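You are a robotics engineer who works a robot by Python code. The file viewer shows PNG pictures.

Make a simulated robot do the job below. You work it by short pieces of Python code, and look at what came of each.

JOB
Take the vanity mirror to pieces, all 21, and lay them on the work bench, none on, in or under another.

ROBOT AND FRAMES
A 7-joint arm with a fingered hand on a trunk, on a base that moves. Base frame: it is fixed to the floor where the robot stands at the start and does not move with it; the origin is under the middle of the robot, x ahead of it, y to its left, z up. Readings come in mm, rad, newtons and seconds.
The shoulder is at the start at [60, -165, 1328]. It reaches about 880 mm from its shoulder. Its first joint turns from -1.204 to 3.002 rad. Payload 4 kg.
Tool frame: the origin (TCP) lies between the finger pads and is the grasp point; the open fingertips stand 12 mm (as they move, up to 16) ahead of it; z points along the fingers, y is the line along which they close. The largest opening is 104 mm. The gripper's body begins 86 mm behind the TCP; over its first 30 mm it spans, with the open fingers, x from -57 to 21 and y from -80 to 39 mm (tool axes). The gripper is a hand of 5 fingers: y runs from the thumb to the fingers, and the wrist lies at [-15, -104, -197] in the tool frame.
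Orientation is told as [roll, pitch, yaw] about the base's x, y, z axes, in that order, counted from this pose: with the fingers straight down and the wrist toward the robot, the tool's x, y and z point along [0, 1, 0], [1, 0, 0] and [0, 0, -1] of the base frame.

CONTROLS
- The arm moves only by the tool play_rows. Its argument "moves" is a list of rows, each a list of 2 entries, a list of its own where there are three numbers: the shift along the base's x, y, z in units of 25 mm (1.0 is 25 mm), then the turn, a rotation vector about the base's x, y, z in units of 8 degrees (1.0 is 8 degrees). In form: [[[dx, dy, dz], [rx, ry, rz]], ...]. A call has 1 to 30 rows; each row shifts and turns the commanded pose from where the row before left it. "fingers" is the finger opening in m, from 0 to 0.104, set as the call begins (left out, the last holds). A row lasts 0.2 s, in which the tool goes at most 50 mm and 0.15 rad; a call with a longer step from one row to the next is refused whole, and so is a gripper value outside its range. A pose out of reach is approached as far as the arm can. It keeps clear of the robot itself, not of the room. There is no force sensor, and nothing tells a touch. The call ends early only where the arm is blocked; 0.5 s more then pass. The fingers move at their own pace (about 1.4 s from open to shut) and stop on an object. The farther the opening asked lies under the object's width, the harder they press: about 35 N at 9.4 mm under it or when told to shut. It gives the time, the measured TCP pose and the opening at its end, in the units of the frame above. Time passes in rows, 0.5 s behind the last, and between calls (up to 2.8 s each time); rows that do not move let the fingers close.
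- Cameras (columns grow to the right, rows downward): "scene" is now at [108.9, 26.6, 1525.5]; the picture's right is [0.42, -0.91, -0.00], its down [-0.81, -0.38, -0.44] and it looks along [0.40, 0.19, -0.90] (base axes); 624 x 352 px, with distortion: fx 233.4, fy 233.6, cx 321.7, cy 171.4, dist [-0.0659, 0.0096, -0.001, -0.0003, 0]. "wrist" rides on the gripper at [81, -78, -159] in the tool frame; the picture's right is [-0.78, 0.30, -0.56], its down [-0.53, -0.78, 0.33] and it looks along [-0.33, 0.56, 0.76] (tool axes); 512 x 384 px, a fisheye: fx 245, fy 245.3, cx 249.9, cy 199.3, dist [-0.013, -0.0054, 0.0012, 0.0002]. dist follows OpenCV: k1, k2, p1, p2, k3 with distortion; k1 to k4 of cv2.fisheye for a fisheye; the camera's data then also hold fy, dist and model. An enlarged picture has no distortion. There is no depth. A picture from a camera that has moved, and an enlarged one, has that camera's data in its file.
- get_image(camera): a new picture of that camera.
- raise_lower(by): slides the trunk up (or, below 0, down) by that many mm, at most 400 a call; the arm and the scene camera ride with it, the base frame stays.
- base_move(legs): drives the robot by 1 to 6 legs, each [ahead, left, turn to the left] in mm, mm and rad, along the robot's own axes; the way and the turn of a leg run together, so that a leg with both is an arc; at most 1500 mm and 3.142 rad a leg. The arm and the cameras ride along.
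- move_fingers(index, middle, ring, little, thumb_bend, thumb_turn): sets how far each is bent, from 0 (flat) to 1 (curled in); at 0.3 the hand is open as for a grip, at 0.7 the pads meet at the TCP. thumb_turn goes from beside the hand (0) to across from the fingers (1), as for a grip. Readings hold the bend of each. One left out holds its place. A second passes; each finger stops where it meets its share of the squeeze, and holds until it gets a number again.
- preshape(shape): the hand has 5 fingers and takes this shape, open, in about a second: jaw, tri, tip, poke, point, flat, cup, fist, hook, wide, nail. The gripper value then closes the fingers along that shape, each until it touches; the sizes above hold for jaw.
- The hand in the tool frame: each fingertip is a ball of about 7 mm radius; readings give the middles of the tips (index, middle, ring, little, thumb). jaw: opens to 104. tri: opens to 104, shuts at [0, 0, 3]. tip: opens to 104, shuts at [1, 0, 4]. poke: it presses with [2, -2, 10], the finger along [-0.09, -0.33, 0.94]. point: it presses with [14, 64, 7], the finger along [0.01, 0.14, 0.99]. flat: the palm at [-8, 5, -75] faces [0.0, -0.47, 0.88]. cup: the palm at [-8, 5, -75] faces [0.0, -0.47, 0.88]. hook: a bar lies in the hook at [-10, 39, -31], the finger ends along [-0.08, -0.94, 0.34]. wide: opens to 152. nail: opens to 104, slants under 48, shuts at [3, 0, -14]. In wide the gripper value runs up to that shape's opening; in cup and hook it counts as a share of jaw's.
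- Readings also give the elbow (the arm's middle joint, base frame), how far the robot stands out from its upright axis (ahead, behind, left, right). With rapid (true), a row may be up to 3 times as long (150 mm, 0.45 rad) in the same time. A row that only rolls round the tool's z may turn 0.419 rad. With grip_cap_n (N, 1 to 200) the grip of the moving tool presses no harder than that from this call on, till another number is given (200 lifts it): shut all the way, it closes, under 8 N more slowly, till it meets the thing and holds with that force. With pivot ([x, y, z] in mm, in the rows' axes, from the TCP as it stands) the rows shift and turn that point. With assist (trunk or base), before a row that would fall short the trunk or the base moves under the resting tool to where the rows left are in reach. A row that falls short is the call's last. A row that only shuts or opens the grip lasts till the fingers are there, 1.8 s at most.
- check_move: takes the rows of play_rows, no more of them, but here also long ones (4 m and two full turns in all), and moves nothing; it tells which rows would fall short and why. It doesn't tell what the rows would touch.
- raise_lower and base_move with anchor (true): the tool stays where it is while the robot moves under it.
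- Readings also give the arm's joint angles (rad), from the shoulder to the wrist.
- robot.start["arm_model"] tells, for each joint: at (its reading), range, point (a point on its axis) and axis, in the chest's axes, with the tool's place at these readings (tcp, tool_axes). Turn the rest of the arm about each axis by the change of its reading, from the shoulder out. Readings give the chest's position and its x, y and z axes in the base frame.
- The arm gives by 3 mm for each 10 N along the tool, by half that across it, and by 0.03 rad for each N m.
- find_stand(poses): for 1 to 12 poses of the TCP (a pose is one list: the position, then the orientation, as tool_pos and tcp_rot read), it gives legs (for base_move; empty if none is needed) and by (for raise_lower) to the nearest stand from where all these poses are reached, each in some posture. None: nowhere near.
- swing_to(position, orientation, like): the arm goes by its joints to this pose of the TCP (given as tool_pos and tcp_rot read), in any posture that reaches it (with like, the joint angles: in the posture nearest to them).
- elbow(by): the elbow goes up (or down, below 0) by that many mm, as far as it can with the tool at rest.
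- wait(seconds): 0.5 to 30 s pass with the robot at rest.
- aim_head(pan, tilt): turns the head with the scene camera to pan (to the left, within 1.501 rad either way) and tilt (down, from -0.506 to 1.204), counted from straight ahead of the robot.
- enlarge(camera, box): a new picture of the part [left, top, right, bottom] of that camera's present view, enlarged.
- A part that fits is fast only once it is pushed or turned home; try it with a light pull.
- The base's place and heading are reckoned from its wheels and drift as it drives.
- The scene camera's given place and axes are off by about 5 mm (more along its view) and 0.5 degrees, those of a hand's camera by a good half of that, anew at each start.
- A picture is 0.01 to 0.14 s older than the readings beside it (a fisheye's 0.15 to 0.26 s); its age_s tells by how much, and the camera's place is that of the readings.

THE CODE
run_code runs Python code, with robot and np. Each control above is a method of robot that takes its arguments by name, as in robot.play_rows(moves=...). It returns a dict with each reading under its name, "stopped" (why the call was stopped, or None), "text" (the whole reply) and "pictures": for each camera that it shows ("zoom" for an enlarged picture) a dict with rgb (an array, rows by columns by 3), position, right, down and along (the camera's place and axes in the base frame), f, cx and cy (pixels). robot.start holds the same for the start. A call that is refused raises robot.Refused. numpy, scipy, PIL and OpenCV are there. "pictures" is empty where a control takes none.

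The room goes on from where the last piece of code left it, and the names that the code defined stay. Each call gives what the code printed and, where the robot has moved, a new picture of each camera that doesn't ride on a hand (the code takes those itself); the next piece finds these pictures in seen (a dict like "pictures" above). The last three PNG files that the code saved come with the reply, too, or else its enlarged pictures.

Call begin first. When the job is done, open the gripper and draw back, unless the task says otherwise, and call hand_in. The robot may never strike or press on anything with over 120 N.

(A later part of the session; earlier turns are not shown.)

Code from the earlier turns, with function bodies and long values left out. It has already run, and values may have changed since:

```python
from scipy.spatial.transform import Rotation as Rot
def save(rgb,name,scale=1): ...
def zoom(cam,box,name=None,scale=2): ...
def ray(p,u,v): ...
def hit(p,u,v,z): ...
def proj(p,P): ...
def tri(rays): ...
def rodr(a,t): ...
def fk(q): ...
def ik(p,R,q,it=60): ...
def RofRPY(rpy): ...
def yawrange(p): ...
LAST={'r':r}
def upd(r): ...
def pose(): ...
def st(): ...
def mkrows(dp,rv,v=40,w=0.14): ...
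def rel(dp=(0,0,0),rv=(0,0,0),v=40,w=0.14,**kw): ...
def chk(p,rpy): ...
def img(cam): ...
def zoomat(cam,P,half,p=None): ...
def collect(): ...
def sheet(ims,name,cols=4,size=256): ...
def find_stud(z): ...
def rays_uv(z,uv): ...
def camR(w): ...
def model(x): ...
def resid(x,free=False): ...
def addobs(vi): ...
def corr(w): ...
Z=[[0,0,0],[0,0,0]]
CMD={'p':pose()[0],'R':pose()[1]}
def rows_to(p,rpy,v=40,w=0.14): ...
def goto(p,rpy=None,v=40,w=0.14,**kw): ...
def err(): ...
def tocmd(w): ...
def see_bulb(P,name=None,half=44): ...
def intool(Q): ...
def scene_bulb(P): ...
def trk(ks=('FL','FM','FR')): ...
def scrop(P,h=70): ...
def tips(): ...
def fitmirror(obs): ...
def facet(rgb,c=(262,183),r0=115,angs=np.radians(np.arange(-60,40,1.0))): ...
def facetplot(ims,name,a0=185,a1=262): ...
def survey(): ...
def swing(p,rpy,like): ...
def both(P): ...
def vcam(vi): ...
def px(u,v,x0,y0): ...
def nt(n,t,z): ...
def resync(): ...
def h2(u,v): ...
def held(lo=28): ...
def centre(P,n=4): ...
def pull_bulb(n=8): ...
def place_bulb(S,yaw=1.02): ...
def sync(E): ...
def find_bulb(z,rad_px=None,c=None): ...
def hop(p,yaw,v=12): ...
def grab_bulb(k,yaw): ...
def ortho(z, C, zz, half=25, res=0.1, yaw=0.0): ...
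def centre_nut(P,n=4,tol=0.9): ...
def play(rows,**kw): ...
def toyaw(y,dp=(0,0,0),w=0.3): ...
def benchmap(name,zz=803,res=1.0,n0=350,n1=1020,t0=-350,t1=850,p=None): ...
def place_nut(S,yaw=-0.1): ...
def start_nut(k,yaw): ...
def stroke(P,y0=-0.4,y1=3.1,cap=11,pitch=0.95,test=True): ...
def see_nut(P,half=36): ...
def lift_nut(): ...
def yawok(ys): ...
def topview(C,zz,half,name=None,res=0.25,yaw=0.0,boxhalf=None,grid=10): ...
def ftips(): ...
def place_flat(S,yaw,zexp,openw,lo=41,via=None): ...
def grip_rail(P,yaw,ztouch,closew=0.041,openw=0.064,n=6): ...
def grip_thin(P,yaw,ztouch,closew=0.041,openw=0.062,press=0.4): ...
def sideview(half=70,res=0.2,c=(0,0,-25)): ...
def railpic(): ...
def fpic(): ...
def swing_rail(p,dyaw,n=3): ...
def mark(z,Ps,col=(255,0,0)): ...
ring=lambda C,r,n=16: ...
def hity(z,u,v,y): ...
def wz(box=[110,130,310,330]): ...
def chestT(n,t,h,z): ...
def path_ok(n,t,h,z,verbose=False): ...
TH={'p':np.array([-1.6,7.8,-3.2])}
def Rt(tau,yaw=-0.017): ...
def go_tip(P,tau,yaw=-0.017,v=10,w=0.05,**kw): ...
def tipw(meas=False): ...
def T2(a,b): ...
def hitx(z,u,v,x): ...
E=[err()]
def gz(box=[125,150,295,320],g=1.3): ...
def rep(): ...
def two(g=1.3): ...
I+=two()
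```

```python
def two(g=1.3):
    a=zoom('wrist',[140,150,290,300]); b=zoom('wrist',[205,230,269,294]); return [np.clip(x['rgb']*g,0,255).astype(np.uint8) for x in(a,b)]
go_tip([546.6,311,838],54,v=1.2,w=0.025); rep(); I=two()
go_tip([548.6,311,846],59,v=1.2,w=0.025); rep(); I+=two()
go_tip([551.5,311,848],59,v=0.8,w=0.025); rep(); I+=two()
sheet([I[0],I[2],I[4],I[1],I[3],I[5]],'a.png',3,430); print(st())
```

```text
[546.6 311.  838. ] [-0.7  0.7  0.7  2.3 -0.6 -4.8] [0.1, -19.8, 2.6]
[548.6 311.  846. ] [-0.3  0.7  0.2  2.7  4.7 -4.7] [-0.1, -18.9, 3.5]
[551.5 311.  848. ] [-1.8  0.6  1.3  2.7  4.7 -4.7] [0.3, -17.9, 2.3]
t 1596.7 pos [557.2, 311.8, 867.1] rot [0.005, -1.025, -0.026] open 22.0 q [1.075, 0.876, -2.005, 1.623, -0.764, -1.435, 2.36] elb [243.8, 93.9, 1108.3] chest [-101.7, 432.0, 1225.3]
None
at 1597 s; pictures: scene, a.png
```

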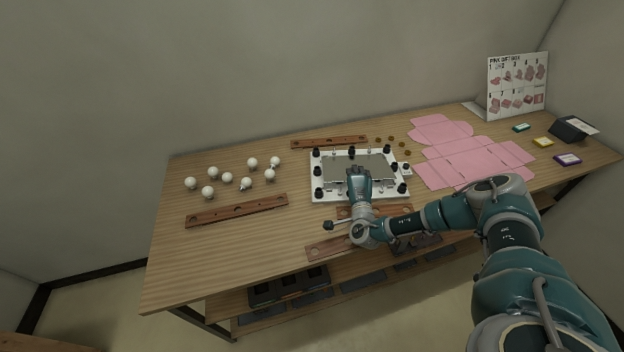

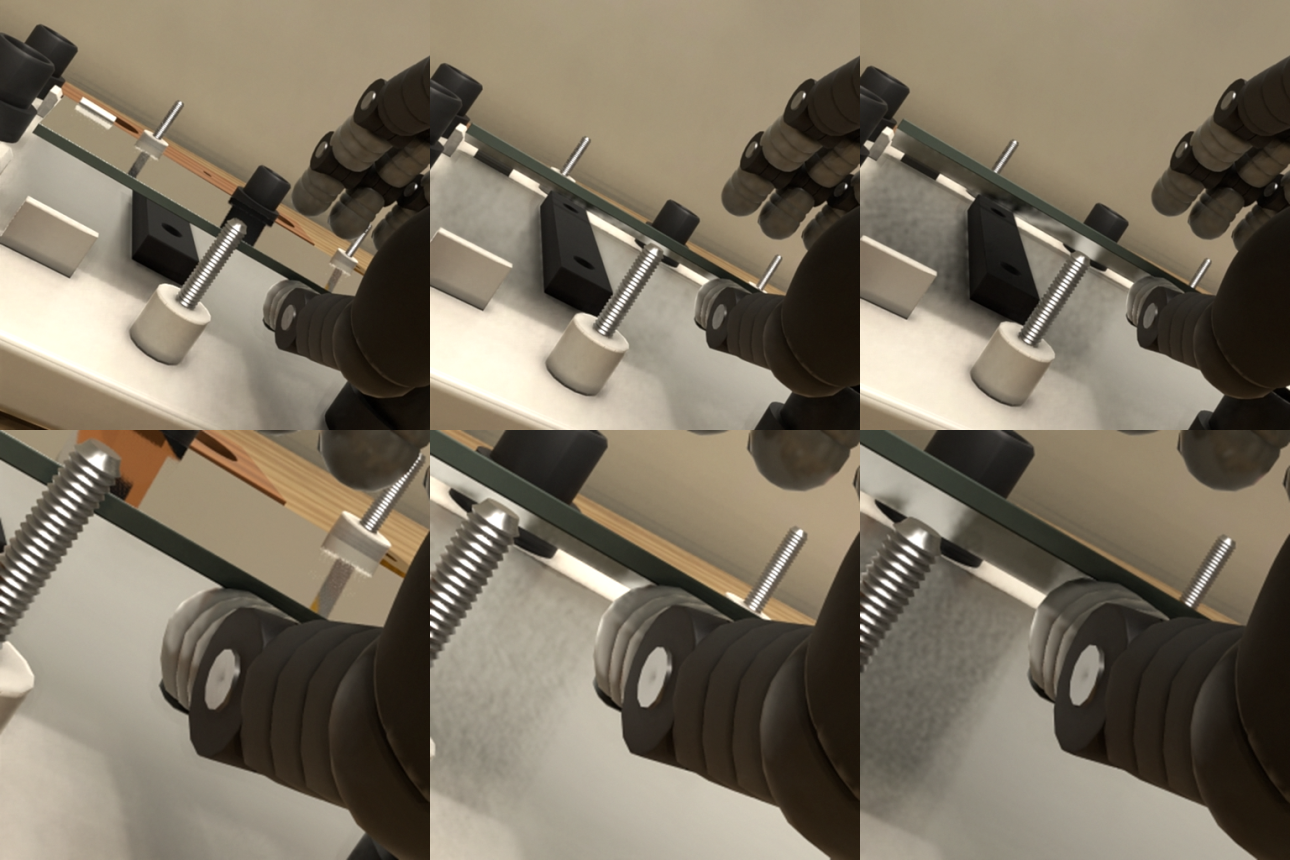

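```python
go_tip([558,311,850],60,v=1.5,w=0.025); rep(); I=two()
go_tip([564,311,862],62,v=2,w=0.025); rep(); I+=two()
sheet(I,'a.png',2,560)
w=img('wrist'); save(w['rgb'],'b.png',2)
z=zoomat('scene',[630,270,850],50); save(np.clip(z['rgb']*1.2,0,255).astype(np.uint8),'c.png',2)
```

```text
[558. 311. 850.] [-0.6  0.1  1.   3.4 -2.9 -1.9] [-0.2, -19.8, 2.7]
[564. 311. 862.] [-0.3  0.7 -0.4  5.6 -1.  -3.4] [-0.2, -19.8, 2.7]
at 1600 s; pictures: scene, a.png, b.png, c.png
```

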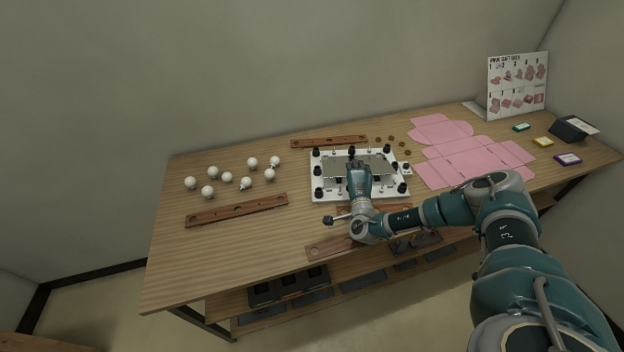

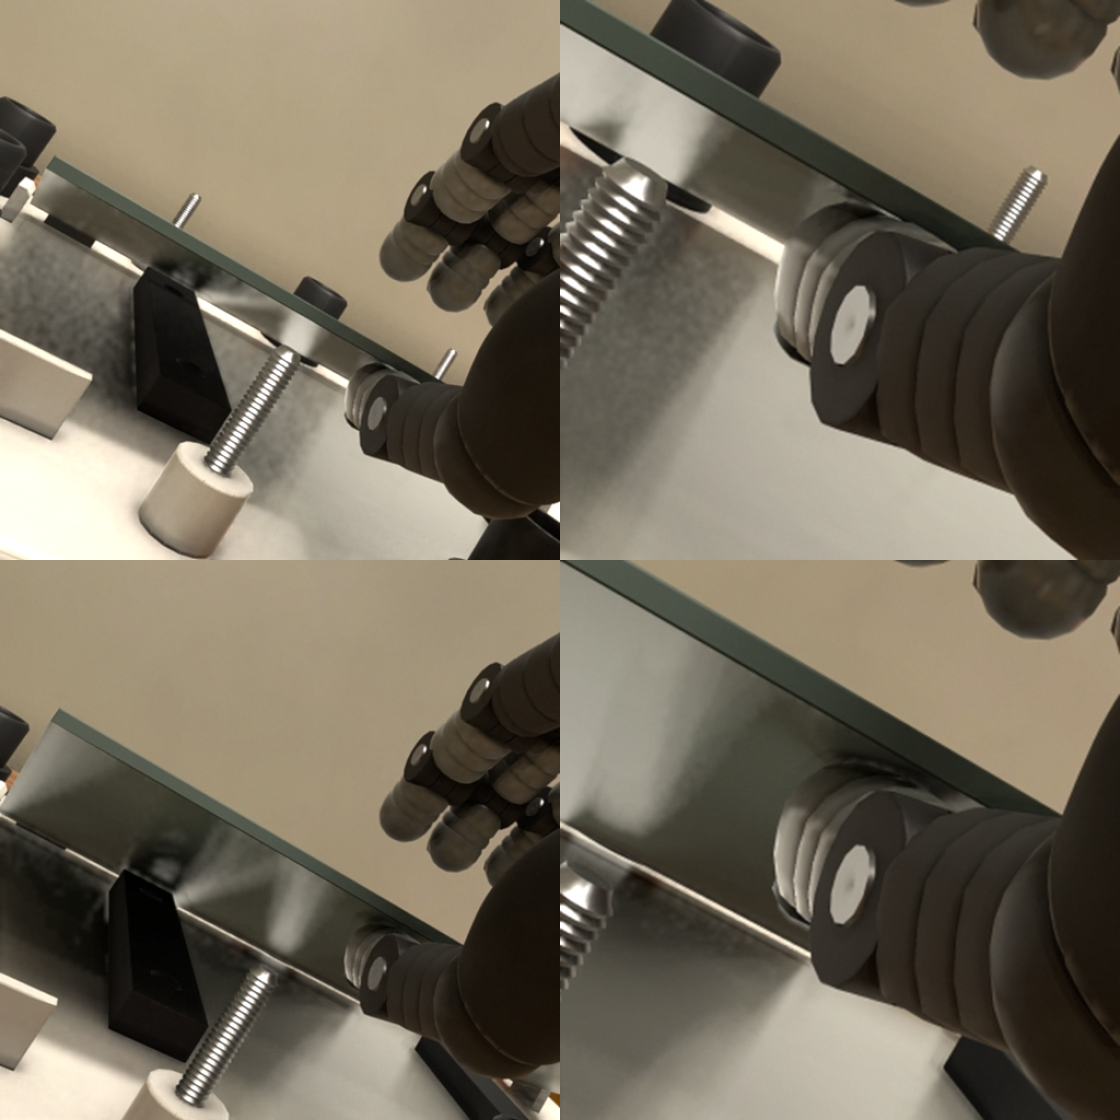

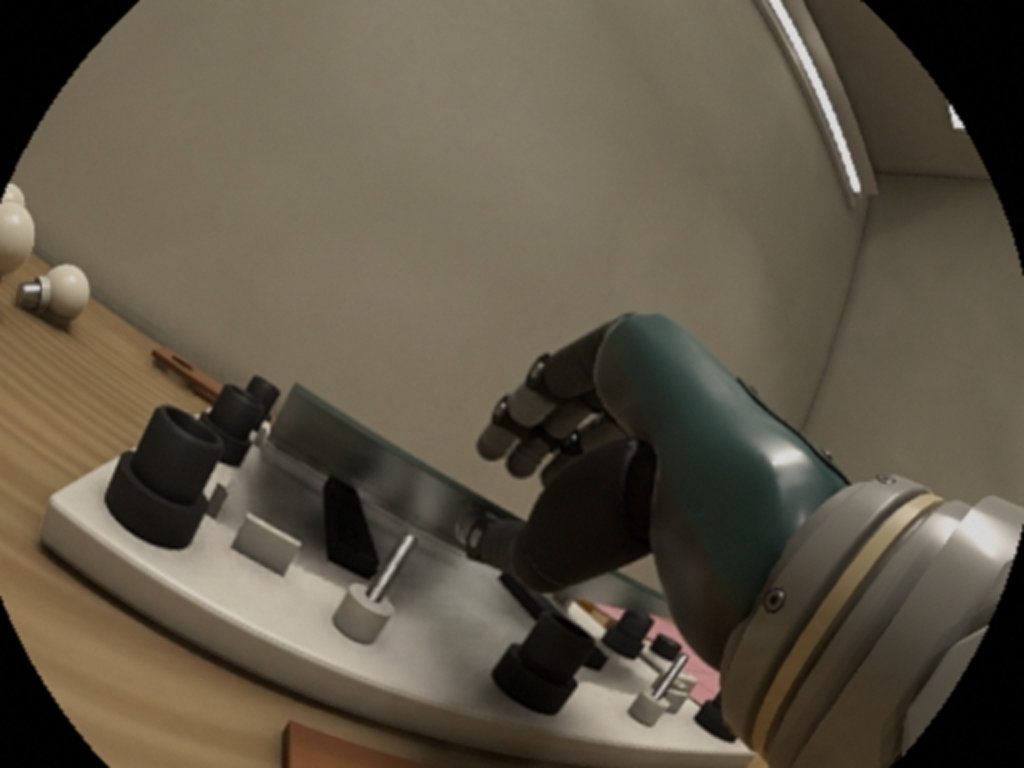

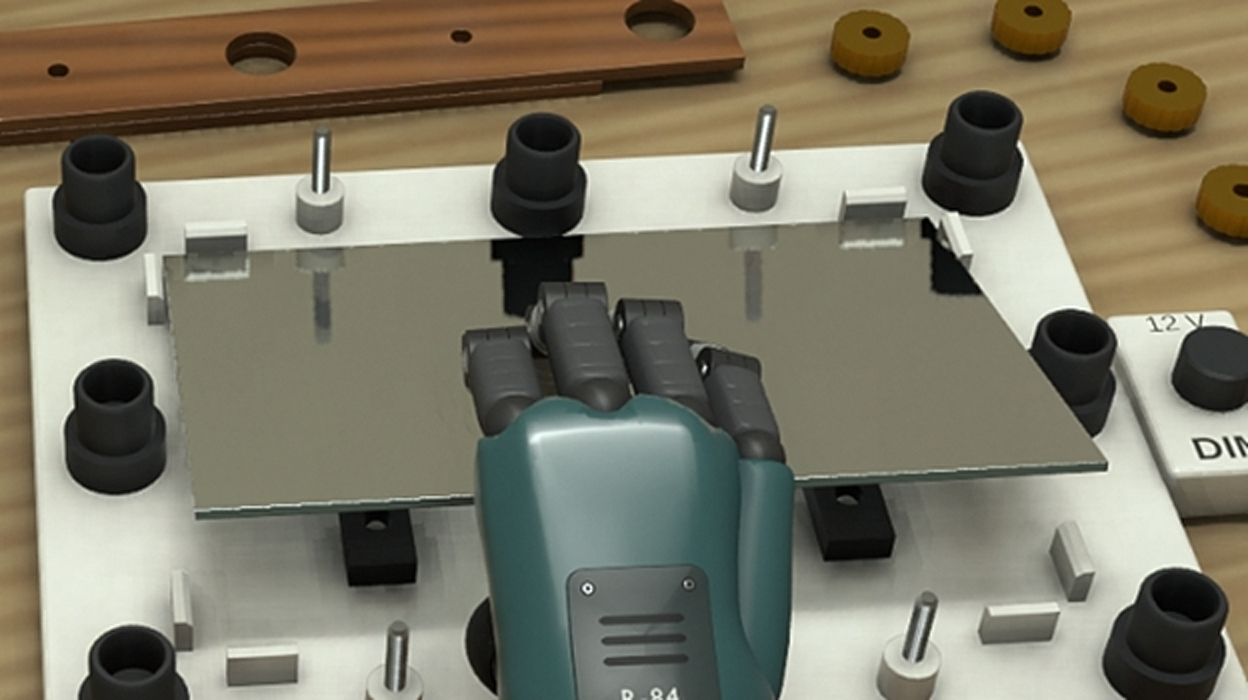

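```python
wc=corr(w)
print('NL',tri([ray(z,197/2,510/2),ray(wc,295/2,383/2)]))
print('studs',hit(z,322/2,131/2,856),hit(z,767/2,109/2,856),hit(z,398/2,628/2,856),hit(z,926/2,598/2,856))
print('sockets',hit(z,98/2,155/2,852),hit(z,543/2,131/2,852),hit(z,984/2,110/2,852),hit(z,113/2,381/2,852),hit(z,1074/2,331/2,852))
for zz in (868,873,878): print(zz,hit(z,197/2,510/2,zz),hit(z,1106/2,463/2,zz))
for zz in (820,823,826): print(zz,hit(z,163/2,258/2,zz),hit(z,928/2,217/2,zz))
print('bars',hit(z,345/2,565/2,829),hit(z,416/2,562/2,829),hit(z,826/2,541/2,829),hit(z,894/2,538/2,829))
print('stops',hit(z,186/2,228/2,831.4),hit(z,905/2,192/2,831.4),hit(z,228/2,648/2,831.4))
zz=zoom('wrist',[120,170,200,250]); save(np.clip(zz['rgb']*1.5,0,255).astype(np.uint8),'a.png',2)
```

```text
NL (array([549.618, 399.671, 876.747]), [0.8, 0.8])
studs [728.696 348.833 856.   ] [730.725 205.995 856.   ] [522.582 348.414 856.   ] [524.376 205.242 856.   ]
sockets [726.128 420.051 852.   ] [729.077 277.897 852.   ] [730.67 134.99 852.  ] [624.658 419.965 852.   ] [628.089 134.609 852.   ]
868 [557.553 399.94  868.   ] [559.708 148.598 868.   ]
873 [552.975 400.268 873.   ] [555.111 151.111 873.   ]
878 [548.397 400.596 878.   ] [550.514 153.624 878.   ]
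820 [711.708 400.414 820.   ] [716.026 150.721 820.   ]
823 [708.431 400.594 823.   ] [712.728 152.102 823.   ]
826 [705.153 400.773 826.   ] [709.43  153.484 826.   ]
bars [569.448 356.689 829.   ] [569.341 336.362 829.   ] [570.123 217.957 829.   ] [570.07  198.216 829.   ]
stops [712.917 392.963 831.4  ] [715.899 160.429 831.4  ] [538.871 392.41  831.4  ]
at 1600 s; pictures: a.png
```

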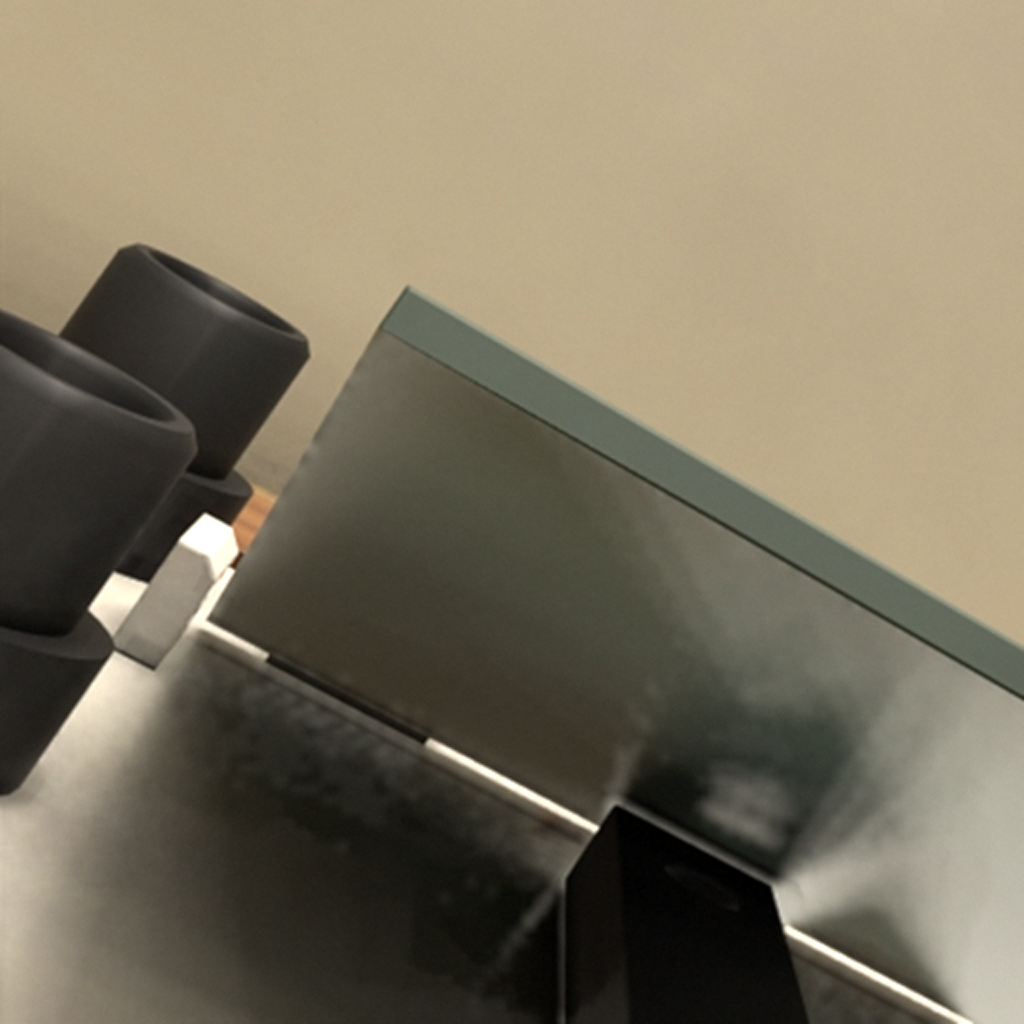

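```python
GO=np.array([715.0,817.5])
def arc(g,y,L=153,off=8,O=None):
    O=GO if O is None else O; g=np.radians(g); p=O+L*np.array([-np.cos(g),np.sin(g)])-off*np.array([np.sin(g),np.cos(g)]); return np.array([p[0],y,p[1]])
def tip_rows(pts):
    # pts: list of (tip position, tau, yaw); one row each
    p,R=CMD['p'].copy(),CMD['R'].copy(); rows=[]
    for P,tau,yaw in pts:
        R2=Rt(tau,yaw); p2=np.array(P,float)-R2@TH['p']; rows.append([(p2-p)/25,np.degrees(Rot.from_matrix(R2@R.T).as_rotvec())/8]); p,R=p2,R2
    return rows
def fl(rows): return [[[float(x) for x in a],[float(x) for x in b]] for a,b in rows]
print(arc(19.5,311),tipw())
print(robot.check_move(moves=fl(tip_rows([(arc(g,311),min(62,85-g),-0.008) for g in range(20,86,5)])))['text'][:200])
I=[]
play(tip_rows([(arc(g,311),min(62,85-g),-0.012) for g in np.linspace(20.5,32,10)])); rep(); I+=two()
play(tip_rows([(arc(g,311),min(62,85-g),-0.008) for g in np.linspace(33,45,10)])); rep(); I+=two()
sheet(I,'a.png',2,560)
z=zoomat('scene',[630,270,880],55); save(np.clip(z['rgb']*1.2,0,255).astype(np.uint8),'c.png',2)
```

```text
[568.105 311.    861.031] [564. 311. 862.]
every row is in reach
fingertips at the last pose, as now bent (base frame): [[731.0, 317.0, 968.0], [731.0, 300.0, 968.0], [732.0, 284.0, 972.0], [734.0, 268.0, 984.0], [694.0, 312.0, 969.0]]
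[581.  311.  891.8] [-0.6  1.6  1.1  2.4 -2.  -3.8] [-0.2, -19.8, 2.7]
[601.2 311.  920. ] [-0.4  0.5  0.6  3.1  2.1 -7.4] [-0.2, -19.8, 2.7]
at 1605 s; pictures: scene, a.png, c.png
```

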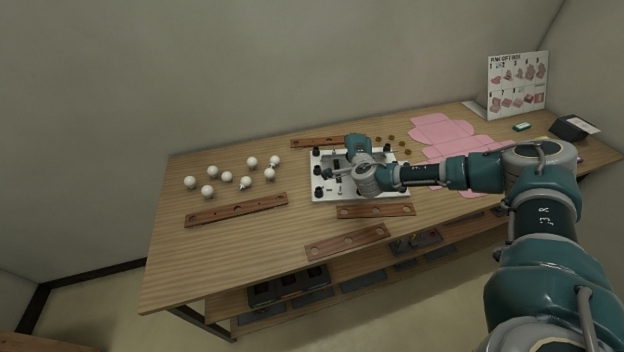

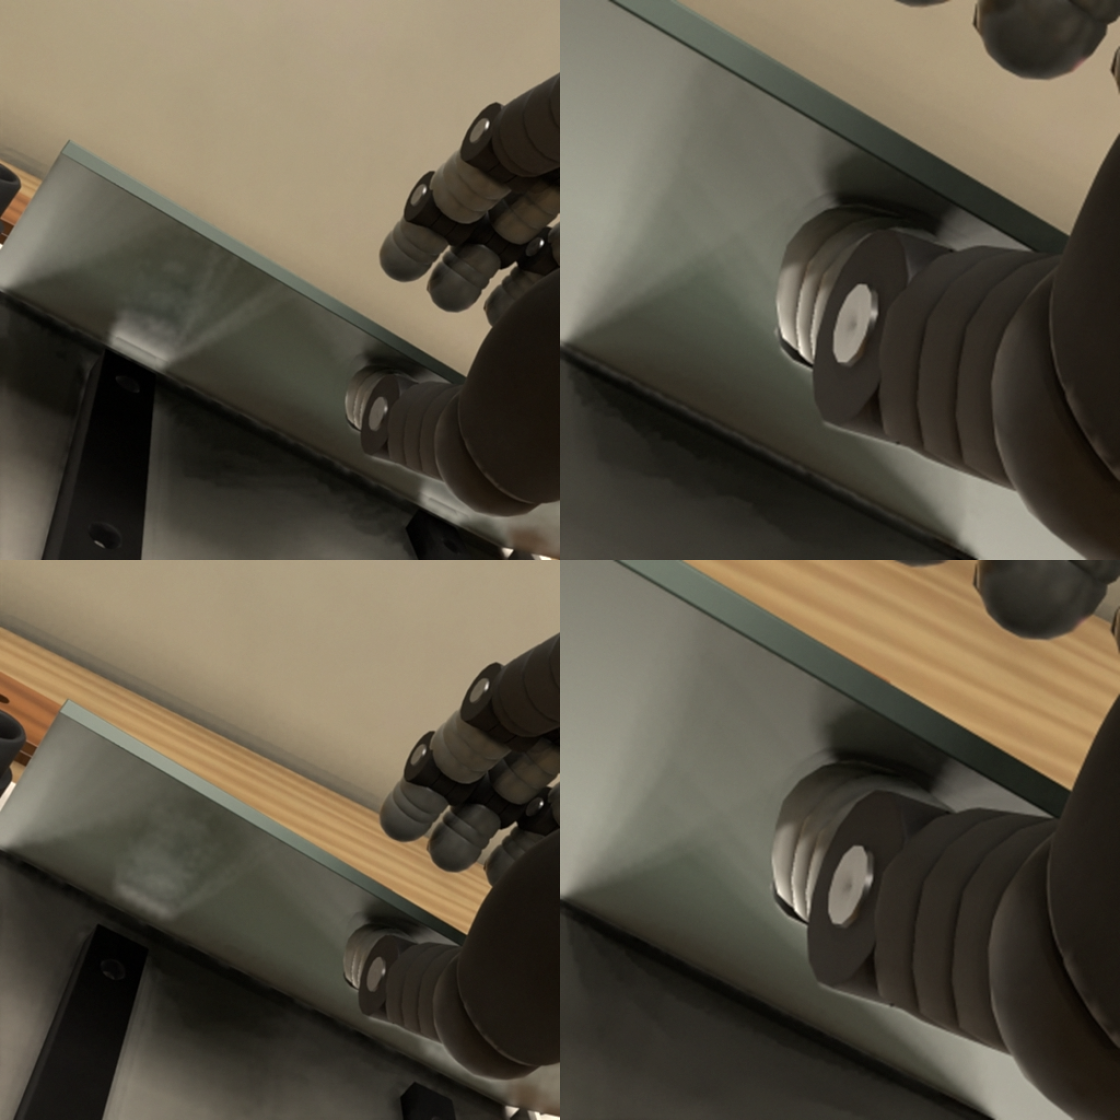

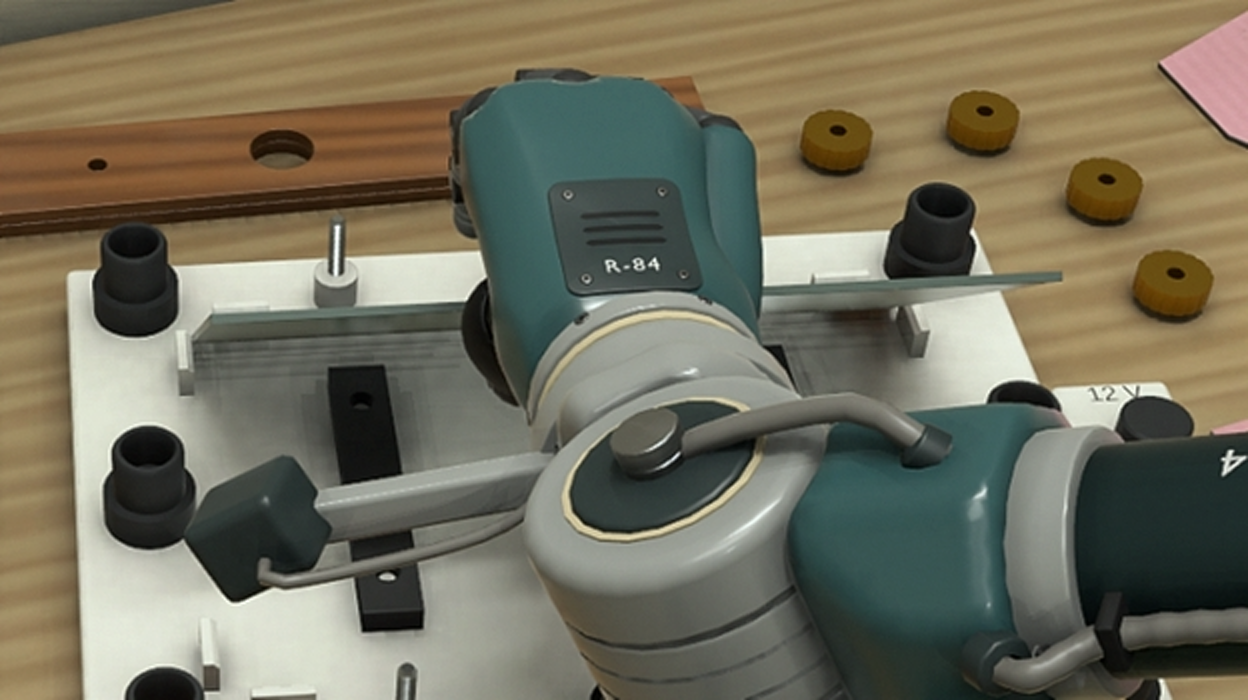

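```python
I=[]
play(tip_rows([(arc(g,311),86-g,-0.005) for g in np.linspace(46.5,68,15)])); rep(); I+=two()
play(tip_rows([(arc(68+2*k,311-37*k),18-2*k,-0.005) for k in np.linspace(0.07,1,14)])); rep(); I+=two()
sheet(I,'a.png',2,560)
z=zoomat('scene',[680,270,900],60); save(np.clip(z['rgb']*1.2,0,255).astype(np.uint8),'c.png',2)
w=img('wrist'); save(w['rgb'],'b.png',2); print(st())
```

```text
[650.3 311.  956.4] [ 0.6 -0.4  0.2 -3.8  0.2 -3.2] [-0.2, -19.8, 2.7]
[655.2 274.  958.5] [ 0.8  1.5 -0.5  1.9 -3.8 -1.4] [-0.2, -19.8, 2.7]
t 1611.0 pos [673.6, 275.7, 965.9] rot [0.002, -0.283, -0.007] open 21.6 q [1.702, 0.913, -2.063, 1.403, 0.728, -0.656, 1.34] elb [269.9, 87.7, 1241.6] chest [-99.2, 430.7, 1220.7]
None
at 1611 s; pictures: scene, a.png, c.png, b.png
```

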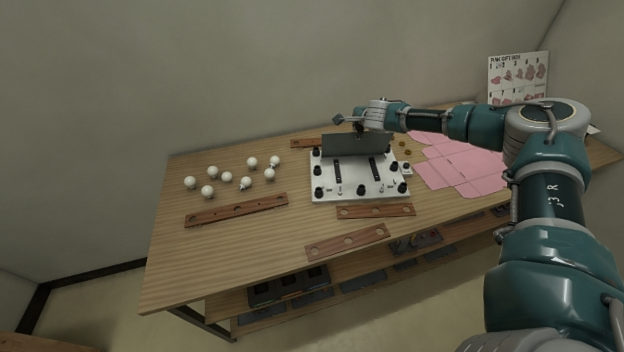

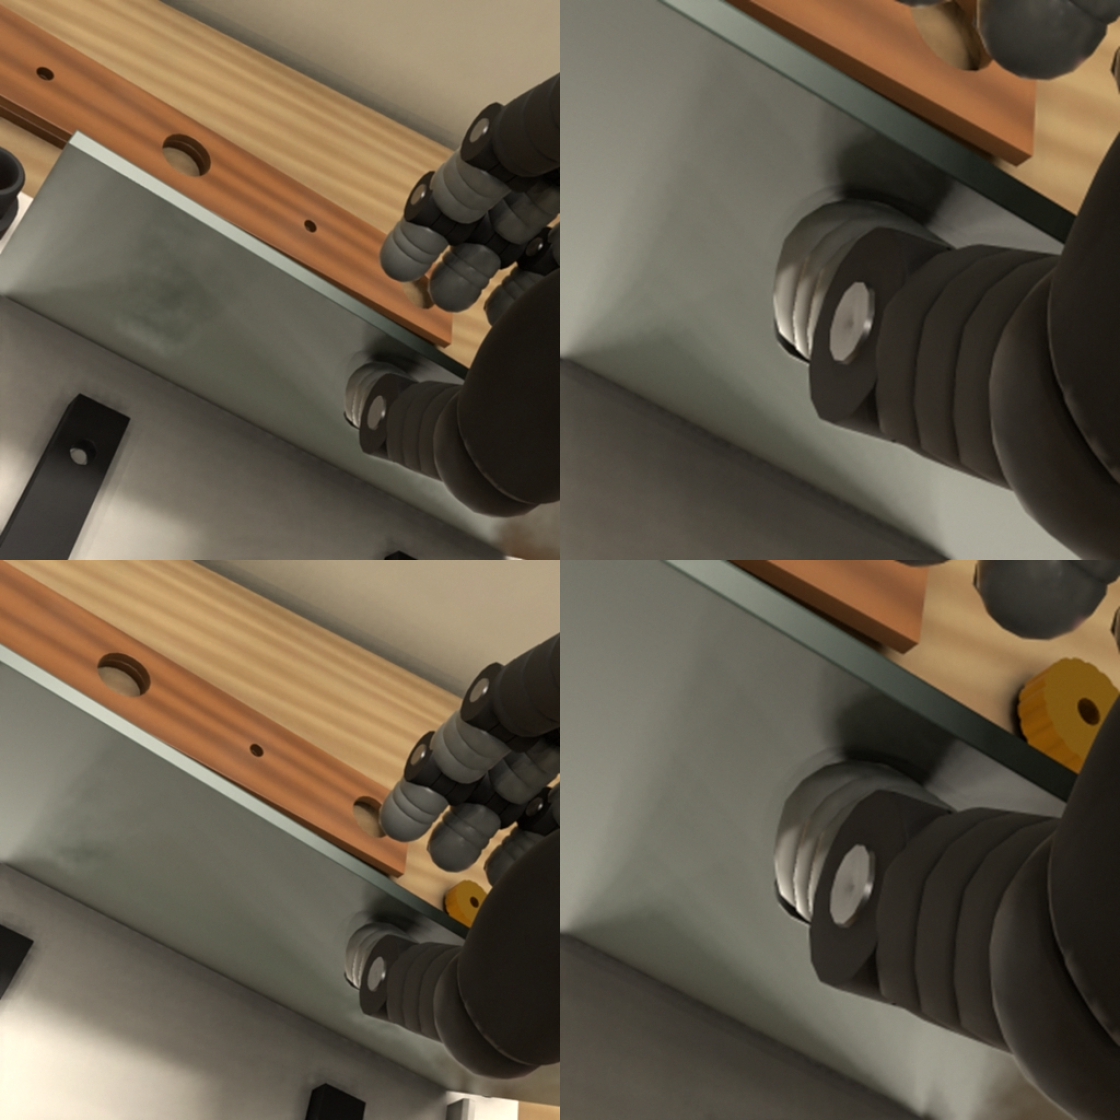

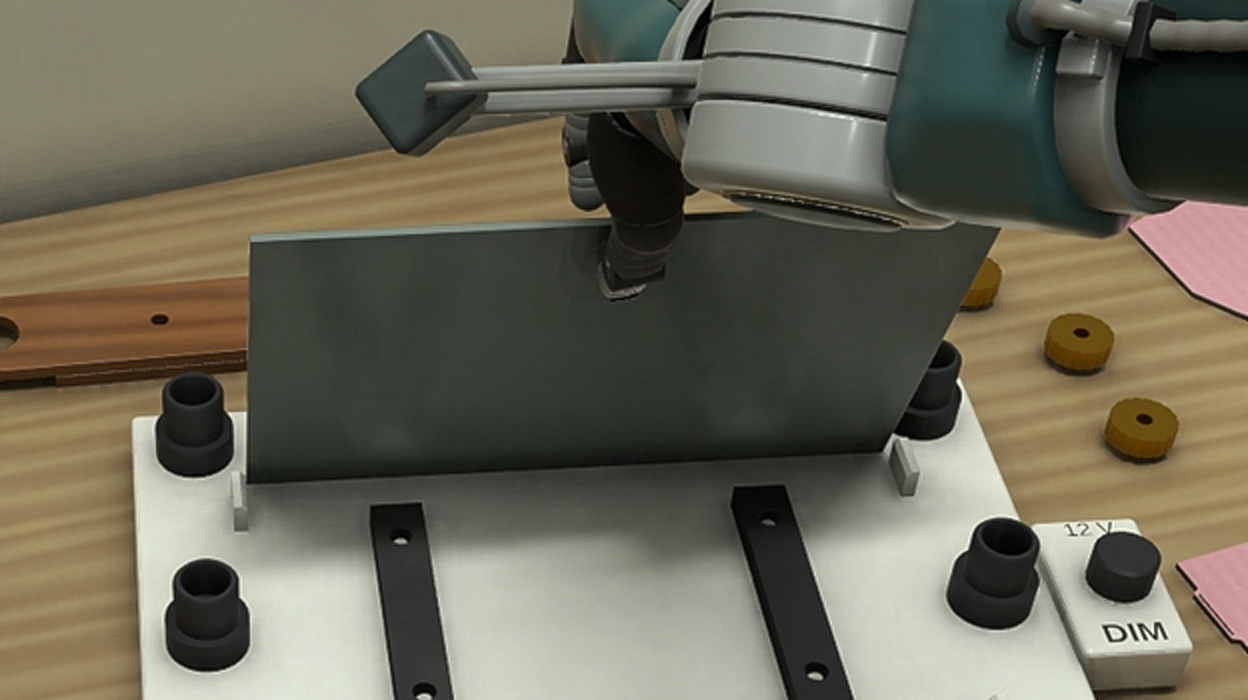

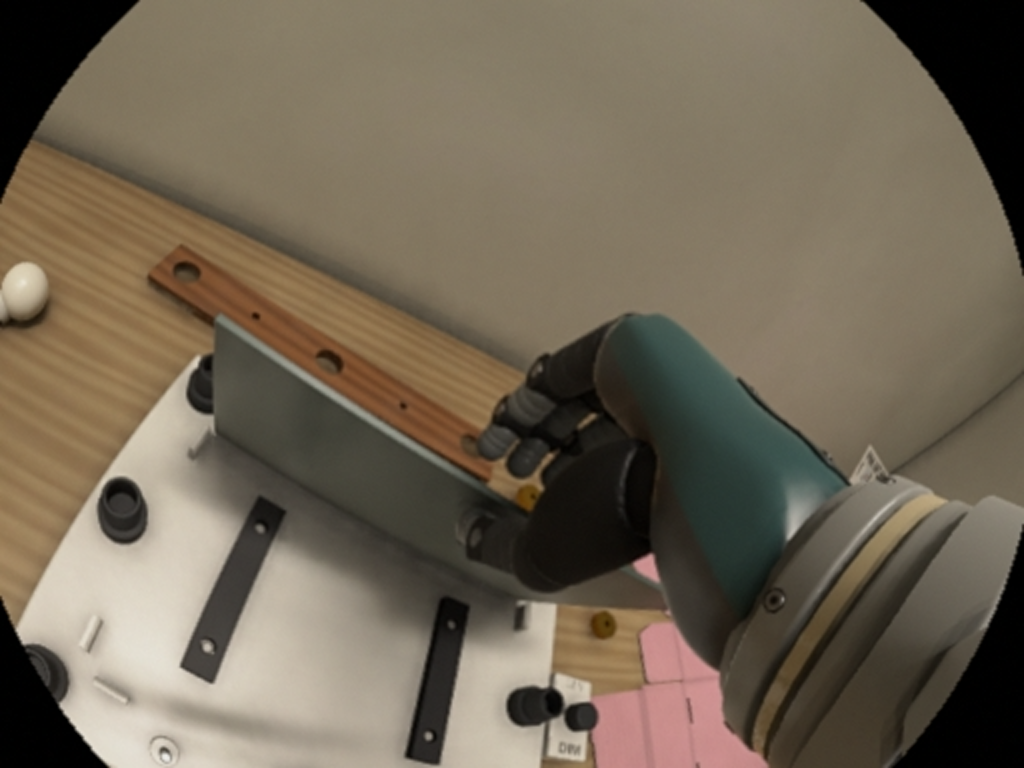

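```python
I=[]
play(tip_rows([(arc(70+2*k,274,L=153-6*k),16-2*k,-0.003) for k in np.linspace(0.2,1,5)])); rep()
play([Z]*5,fingers=0.0,grip_cap_n=26); print(LAST['r']['opening'],LAST['r']['fingertips'],err()); I+=two()
TH['p']=np.array([0,-9.3,3.0]); rep()
v=tipw()[[0,2]]-GO; L0=np.sqrt(v@v-64); g0=np.degrees(np.arctan2(v[1],-v[0])+np.arctan(8/L0)); print(L0,g0)
play(tip_rows([(arc(g,274,L=L0,O=GO-[1.5*(g-g0)/12,0]),90-g,-0.003) for g in np.linspace(g0+1,87,10)])); rep(); print(LAST['r']['opening'],LAST['r']['fingertips']); I+=two()
sheet(I,'a.png',2,560)
z=zoomat('scene',[700,270,900],60); save(np.clip(z['rgb']*1.2,0,255).astype(np.uint8),'c.png',2)
```

```text
[662.  274.  954.8] [ 0.4 -0.1 -1.2  0.   2.3 -4. ] [-0.2, -19.1, 4.0]
0.2 [[4.5, 2.6, 3.3], [-10.6, 1.5, 3.4], [-27.5, 1.6, 1.1], [-43.1, 2.4, -12.1], [0.1, -11.1, 1.6]] [1.554 1.954 0.326 0.971 0.343 0.242]
[671.5 274.3 956.9] [1.6 2.  0.3 1.  0.3 0.2] [0.1, -11.1, 1.6]
145.80810958259676 75.82949021805146
[698.  274.  962.7] [ 0.8  0.4 -0.3 -3.  -3.6  2.8] [0.1, -11.1, 1.6]
1.0 [[4.5, 2.6, 3.3], [-10.6, 1.5, 3.4], [-27.5, 1.6, 1.1], [-43.1, 2.4, -12.1], [0.1, -11.1, 1.6]]
at 1618 s; pictures: scene, a.png, c.png
```

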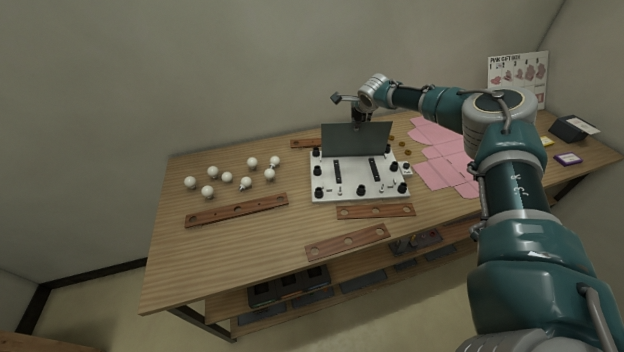

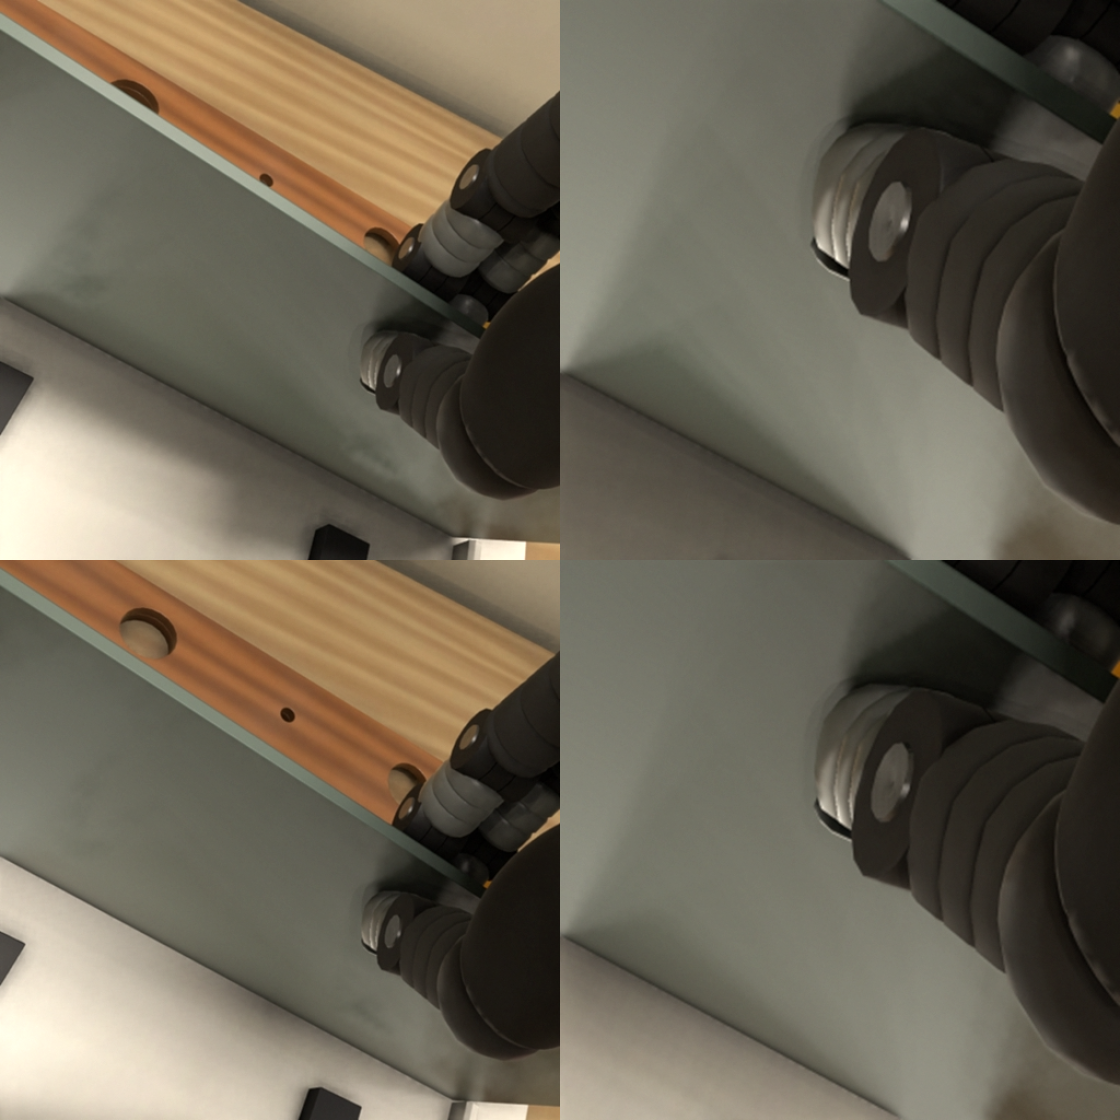

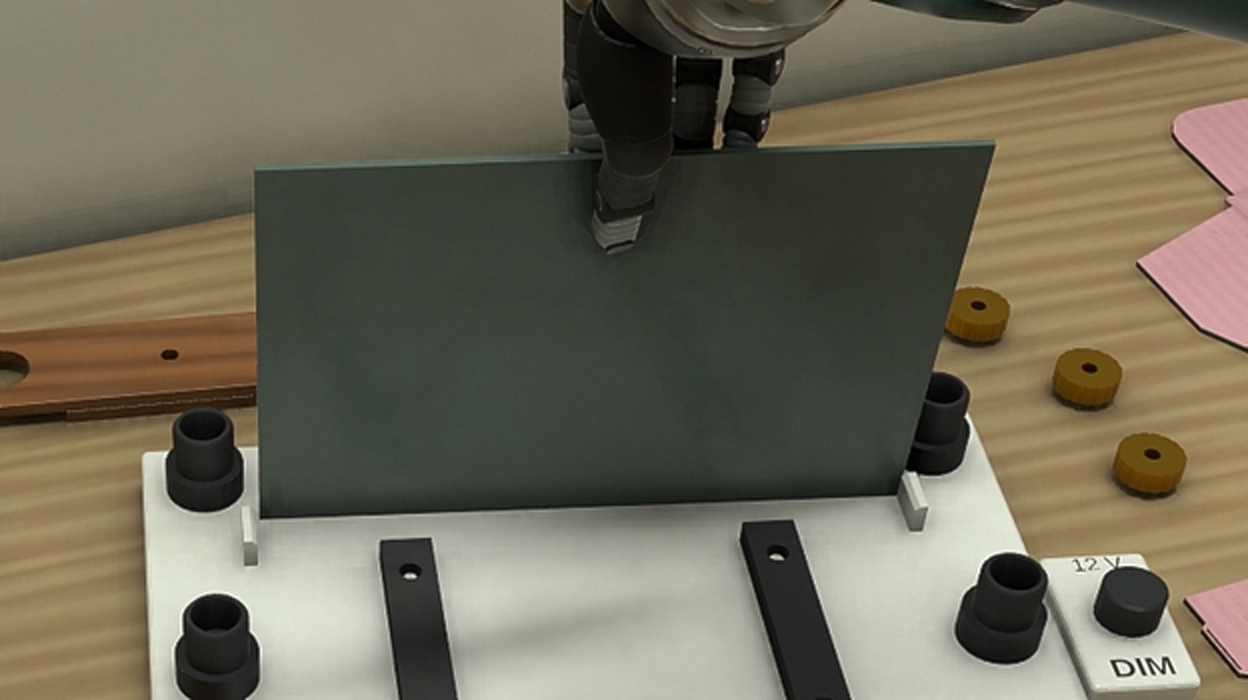

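```python
TH['p']=np.array([0,-11.0,2.0]); I=two()[1:]
P0=tipw(); print(P0)
go_tip(P0+[1,0,8],1.5,-0.003,v=2); rep(); I+=two()[1:]
play([Z]*10); rep(); I+=two()[1:]
z=zoomat('scene',[700,270,900],60); save(np.clip(z['rgb']*1.2,0,255).astype(np.uint8),'c.png',2)
sheet(I,'a.png',3,420)
def arcb(g,t,L,On,off=8,Oz=802.8):
    g=np.radians(g); p=np.array([On,Oz])+L*np.array([-np.cos(g),np.sin(g)])-off*np.array([np.sin(g),np.cos(g)]); return nt(p[0],t,p[1])
pts=[(P0+[0,0,75],0,0),([560,330,P0[2]+75],0,0.05),(nt(505,560,P0[2]+75),0,0.235)]+[(arcb(g,560,146,516),min(90-g,67-g*0.2),0.235) for g in range(88,-1,-8)]
print(robot.check_move(moves=fl(tip_rows(pts)))['text'][:500])
```

```text
[696.234 274.005 963.599]
[697.2 274.  971.6] [ 0.7  0.6 -3.5 -1.  -2.8 -3. ] [0.1, -11.1, 1.6]
[697.2 274.  971.6] [-0.2  0.1 -1.5  1.  -4.8 -2. ] [0.1, -11.1, 1.6]
every row is in reach
fingertips at the last pose, as now bent (base frame): [[235.0, 640.0, 806.0], [239.0, 623.0, 806.0], [241.0, 605.0, 806.0], [232.0, 589.0, 812.0], [231.0, 632.0, 795.0]]
at 1622 s; pictures: scene, c.png, a.png
```

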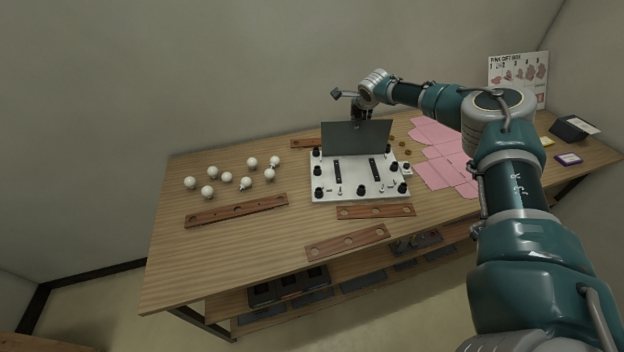

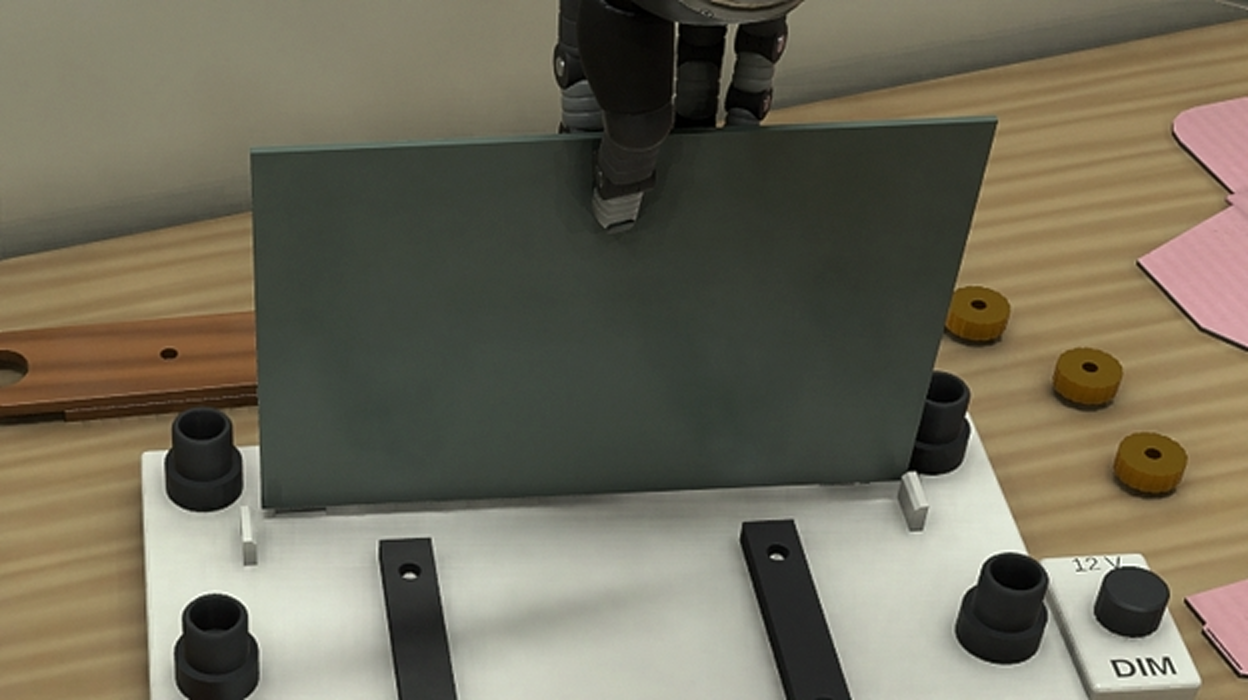

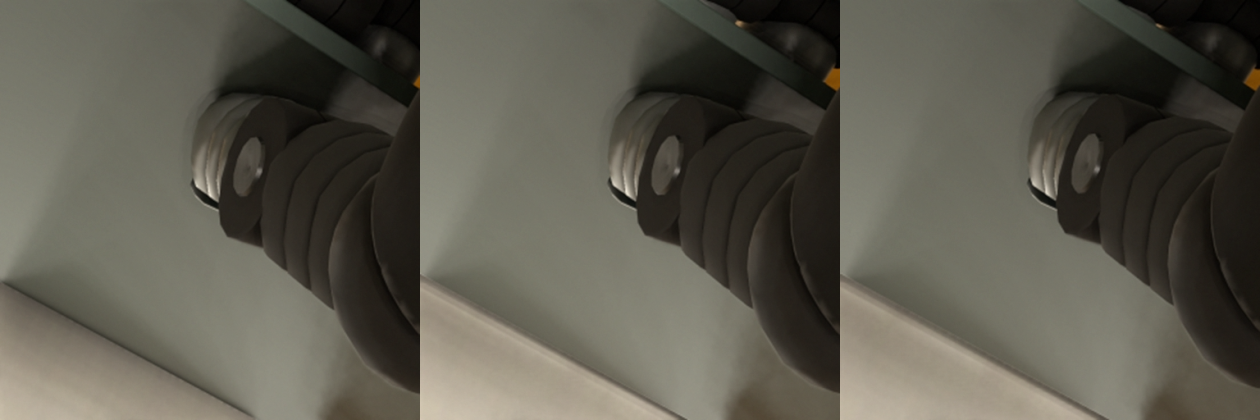

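```python
def gz(): return np.clip(zoom('wrist',[190,200,290,300])['rgb']*1.5,0,255).astype(np.uint8)
I=[gz()]
go_tip(P0+[-4,0,35],0,-0.003,v=5); go_tip(P0+[-12,0,66],0,-0.003,v=7); I.append(gz()); print(LAST['r']['opening'],err())
go_tip([560,335,P0[2]+66],0,0.06,v=12); I.append(gz())
go_tip(nt(520,490,P0[2]+66),0,0.235,v=12); I.append(gz())
go_tip(nt(506,575,975),0,0.235,v=9); I.append(gz()); print(st(),err(),LAST['r']['fingertips'])
sheet(I,'a.png',3,420)
upd(robot.aim_head(pan=0.2,tilt=0.9))
z=zoomat('scene',nt(480,575,870),75); save(np.clip(z['rgb']*1.2,0,255).astype(np.uint8),'c.png',2)
w=img('wrist'); save(w['rgb'],'b.png',2)
```

```text
0.4 [ 1.566  0.428 -0.299 -3.026 -3.98  -7.006]
t 1637.1 pos [370.5, 678.7, 977.8] rot [-0.005, -0.001, 0.229] open 0.2 q [1.82, 0.103, -1.974, 1.763, 1.072, -1.257, 1.833] elb [317.7, 349.6, 1299.8] chest [-101.3, 434.9, 1223.2]
None [ 1.635 -0.896  0.8   -4.636 -2.123 -6.002] [[5.0, 3.0, 2.9], [-12.0, 1.4, 3.6], [-28.2, 0.2, 1.5], [-42.1, 3.1, -12.6], [-1.1, -10.6, 2.7]]
at 1638 s; pictures: scene, a.png, c.png, b.png
```

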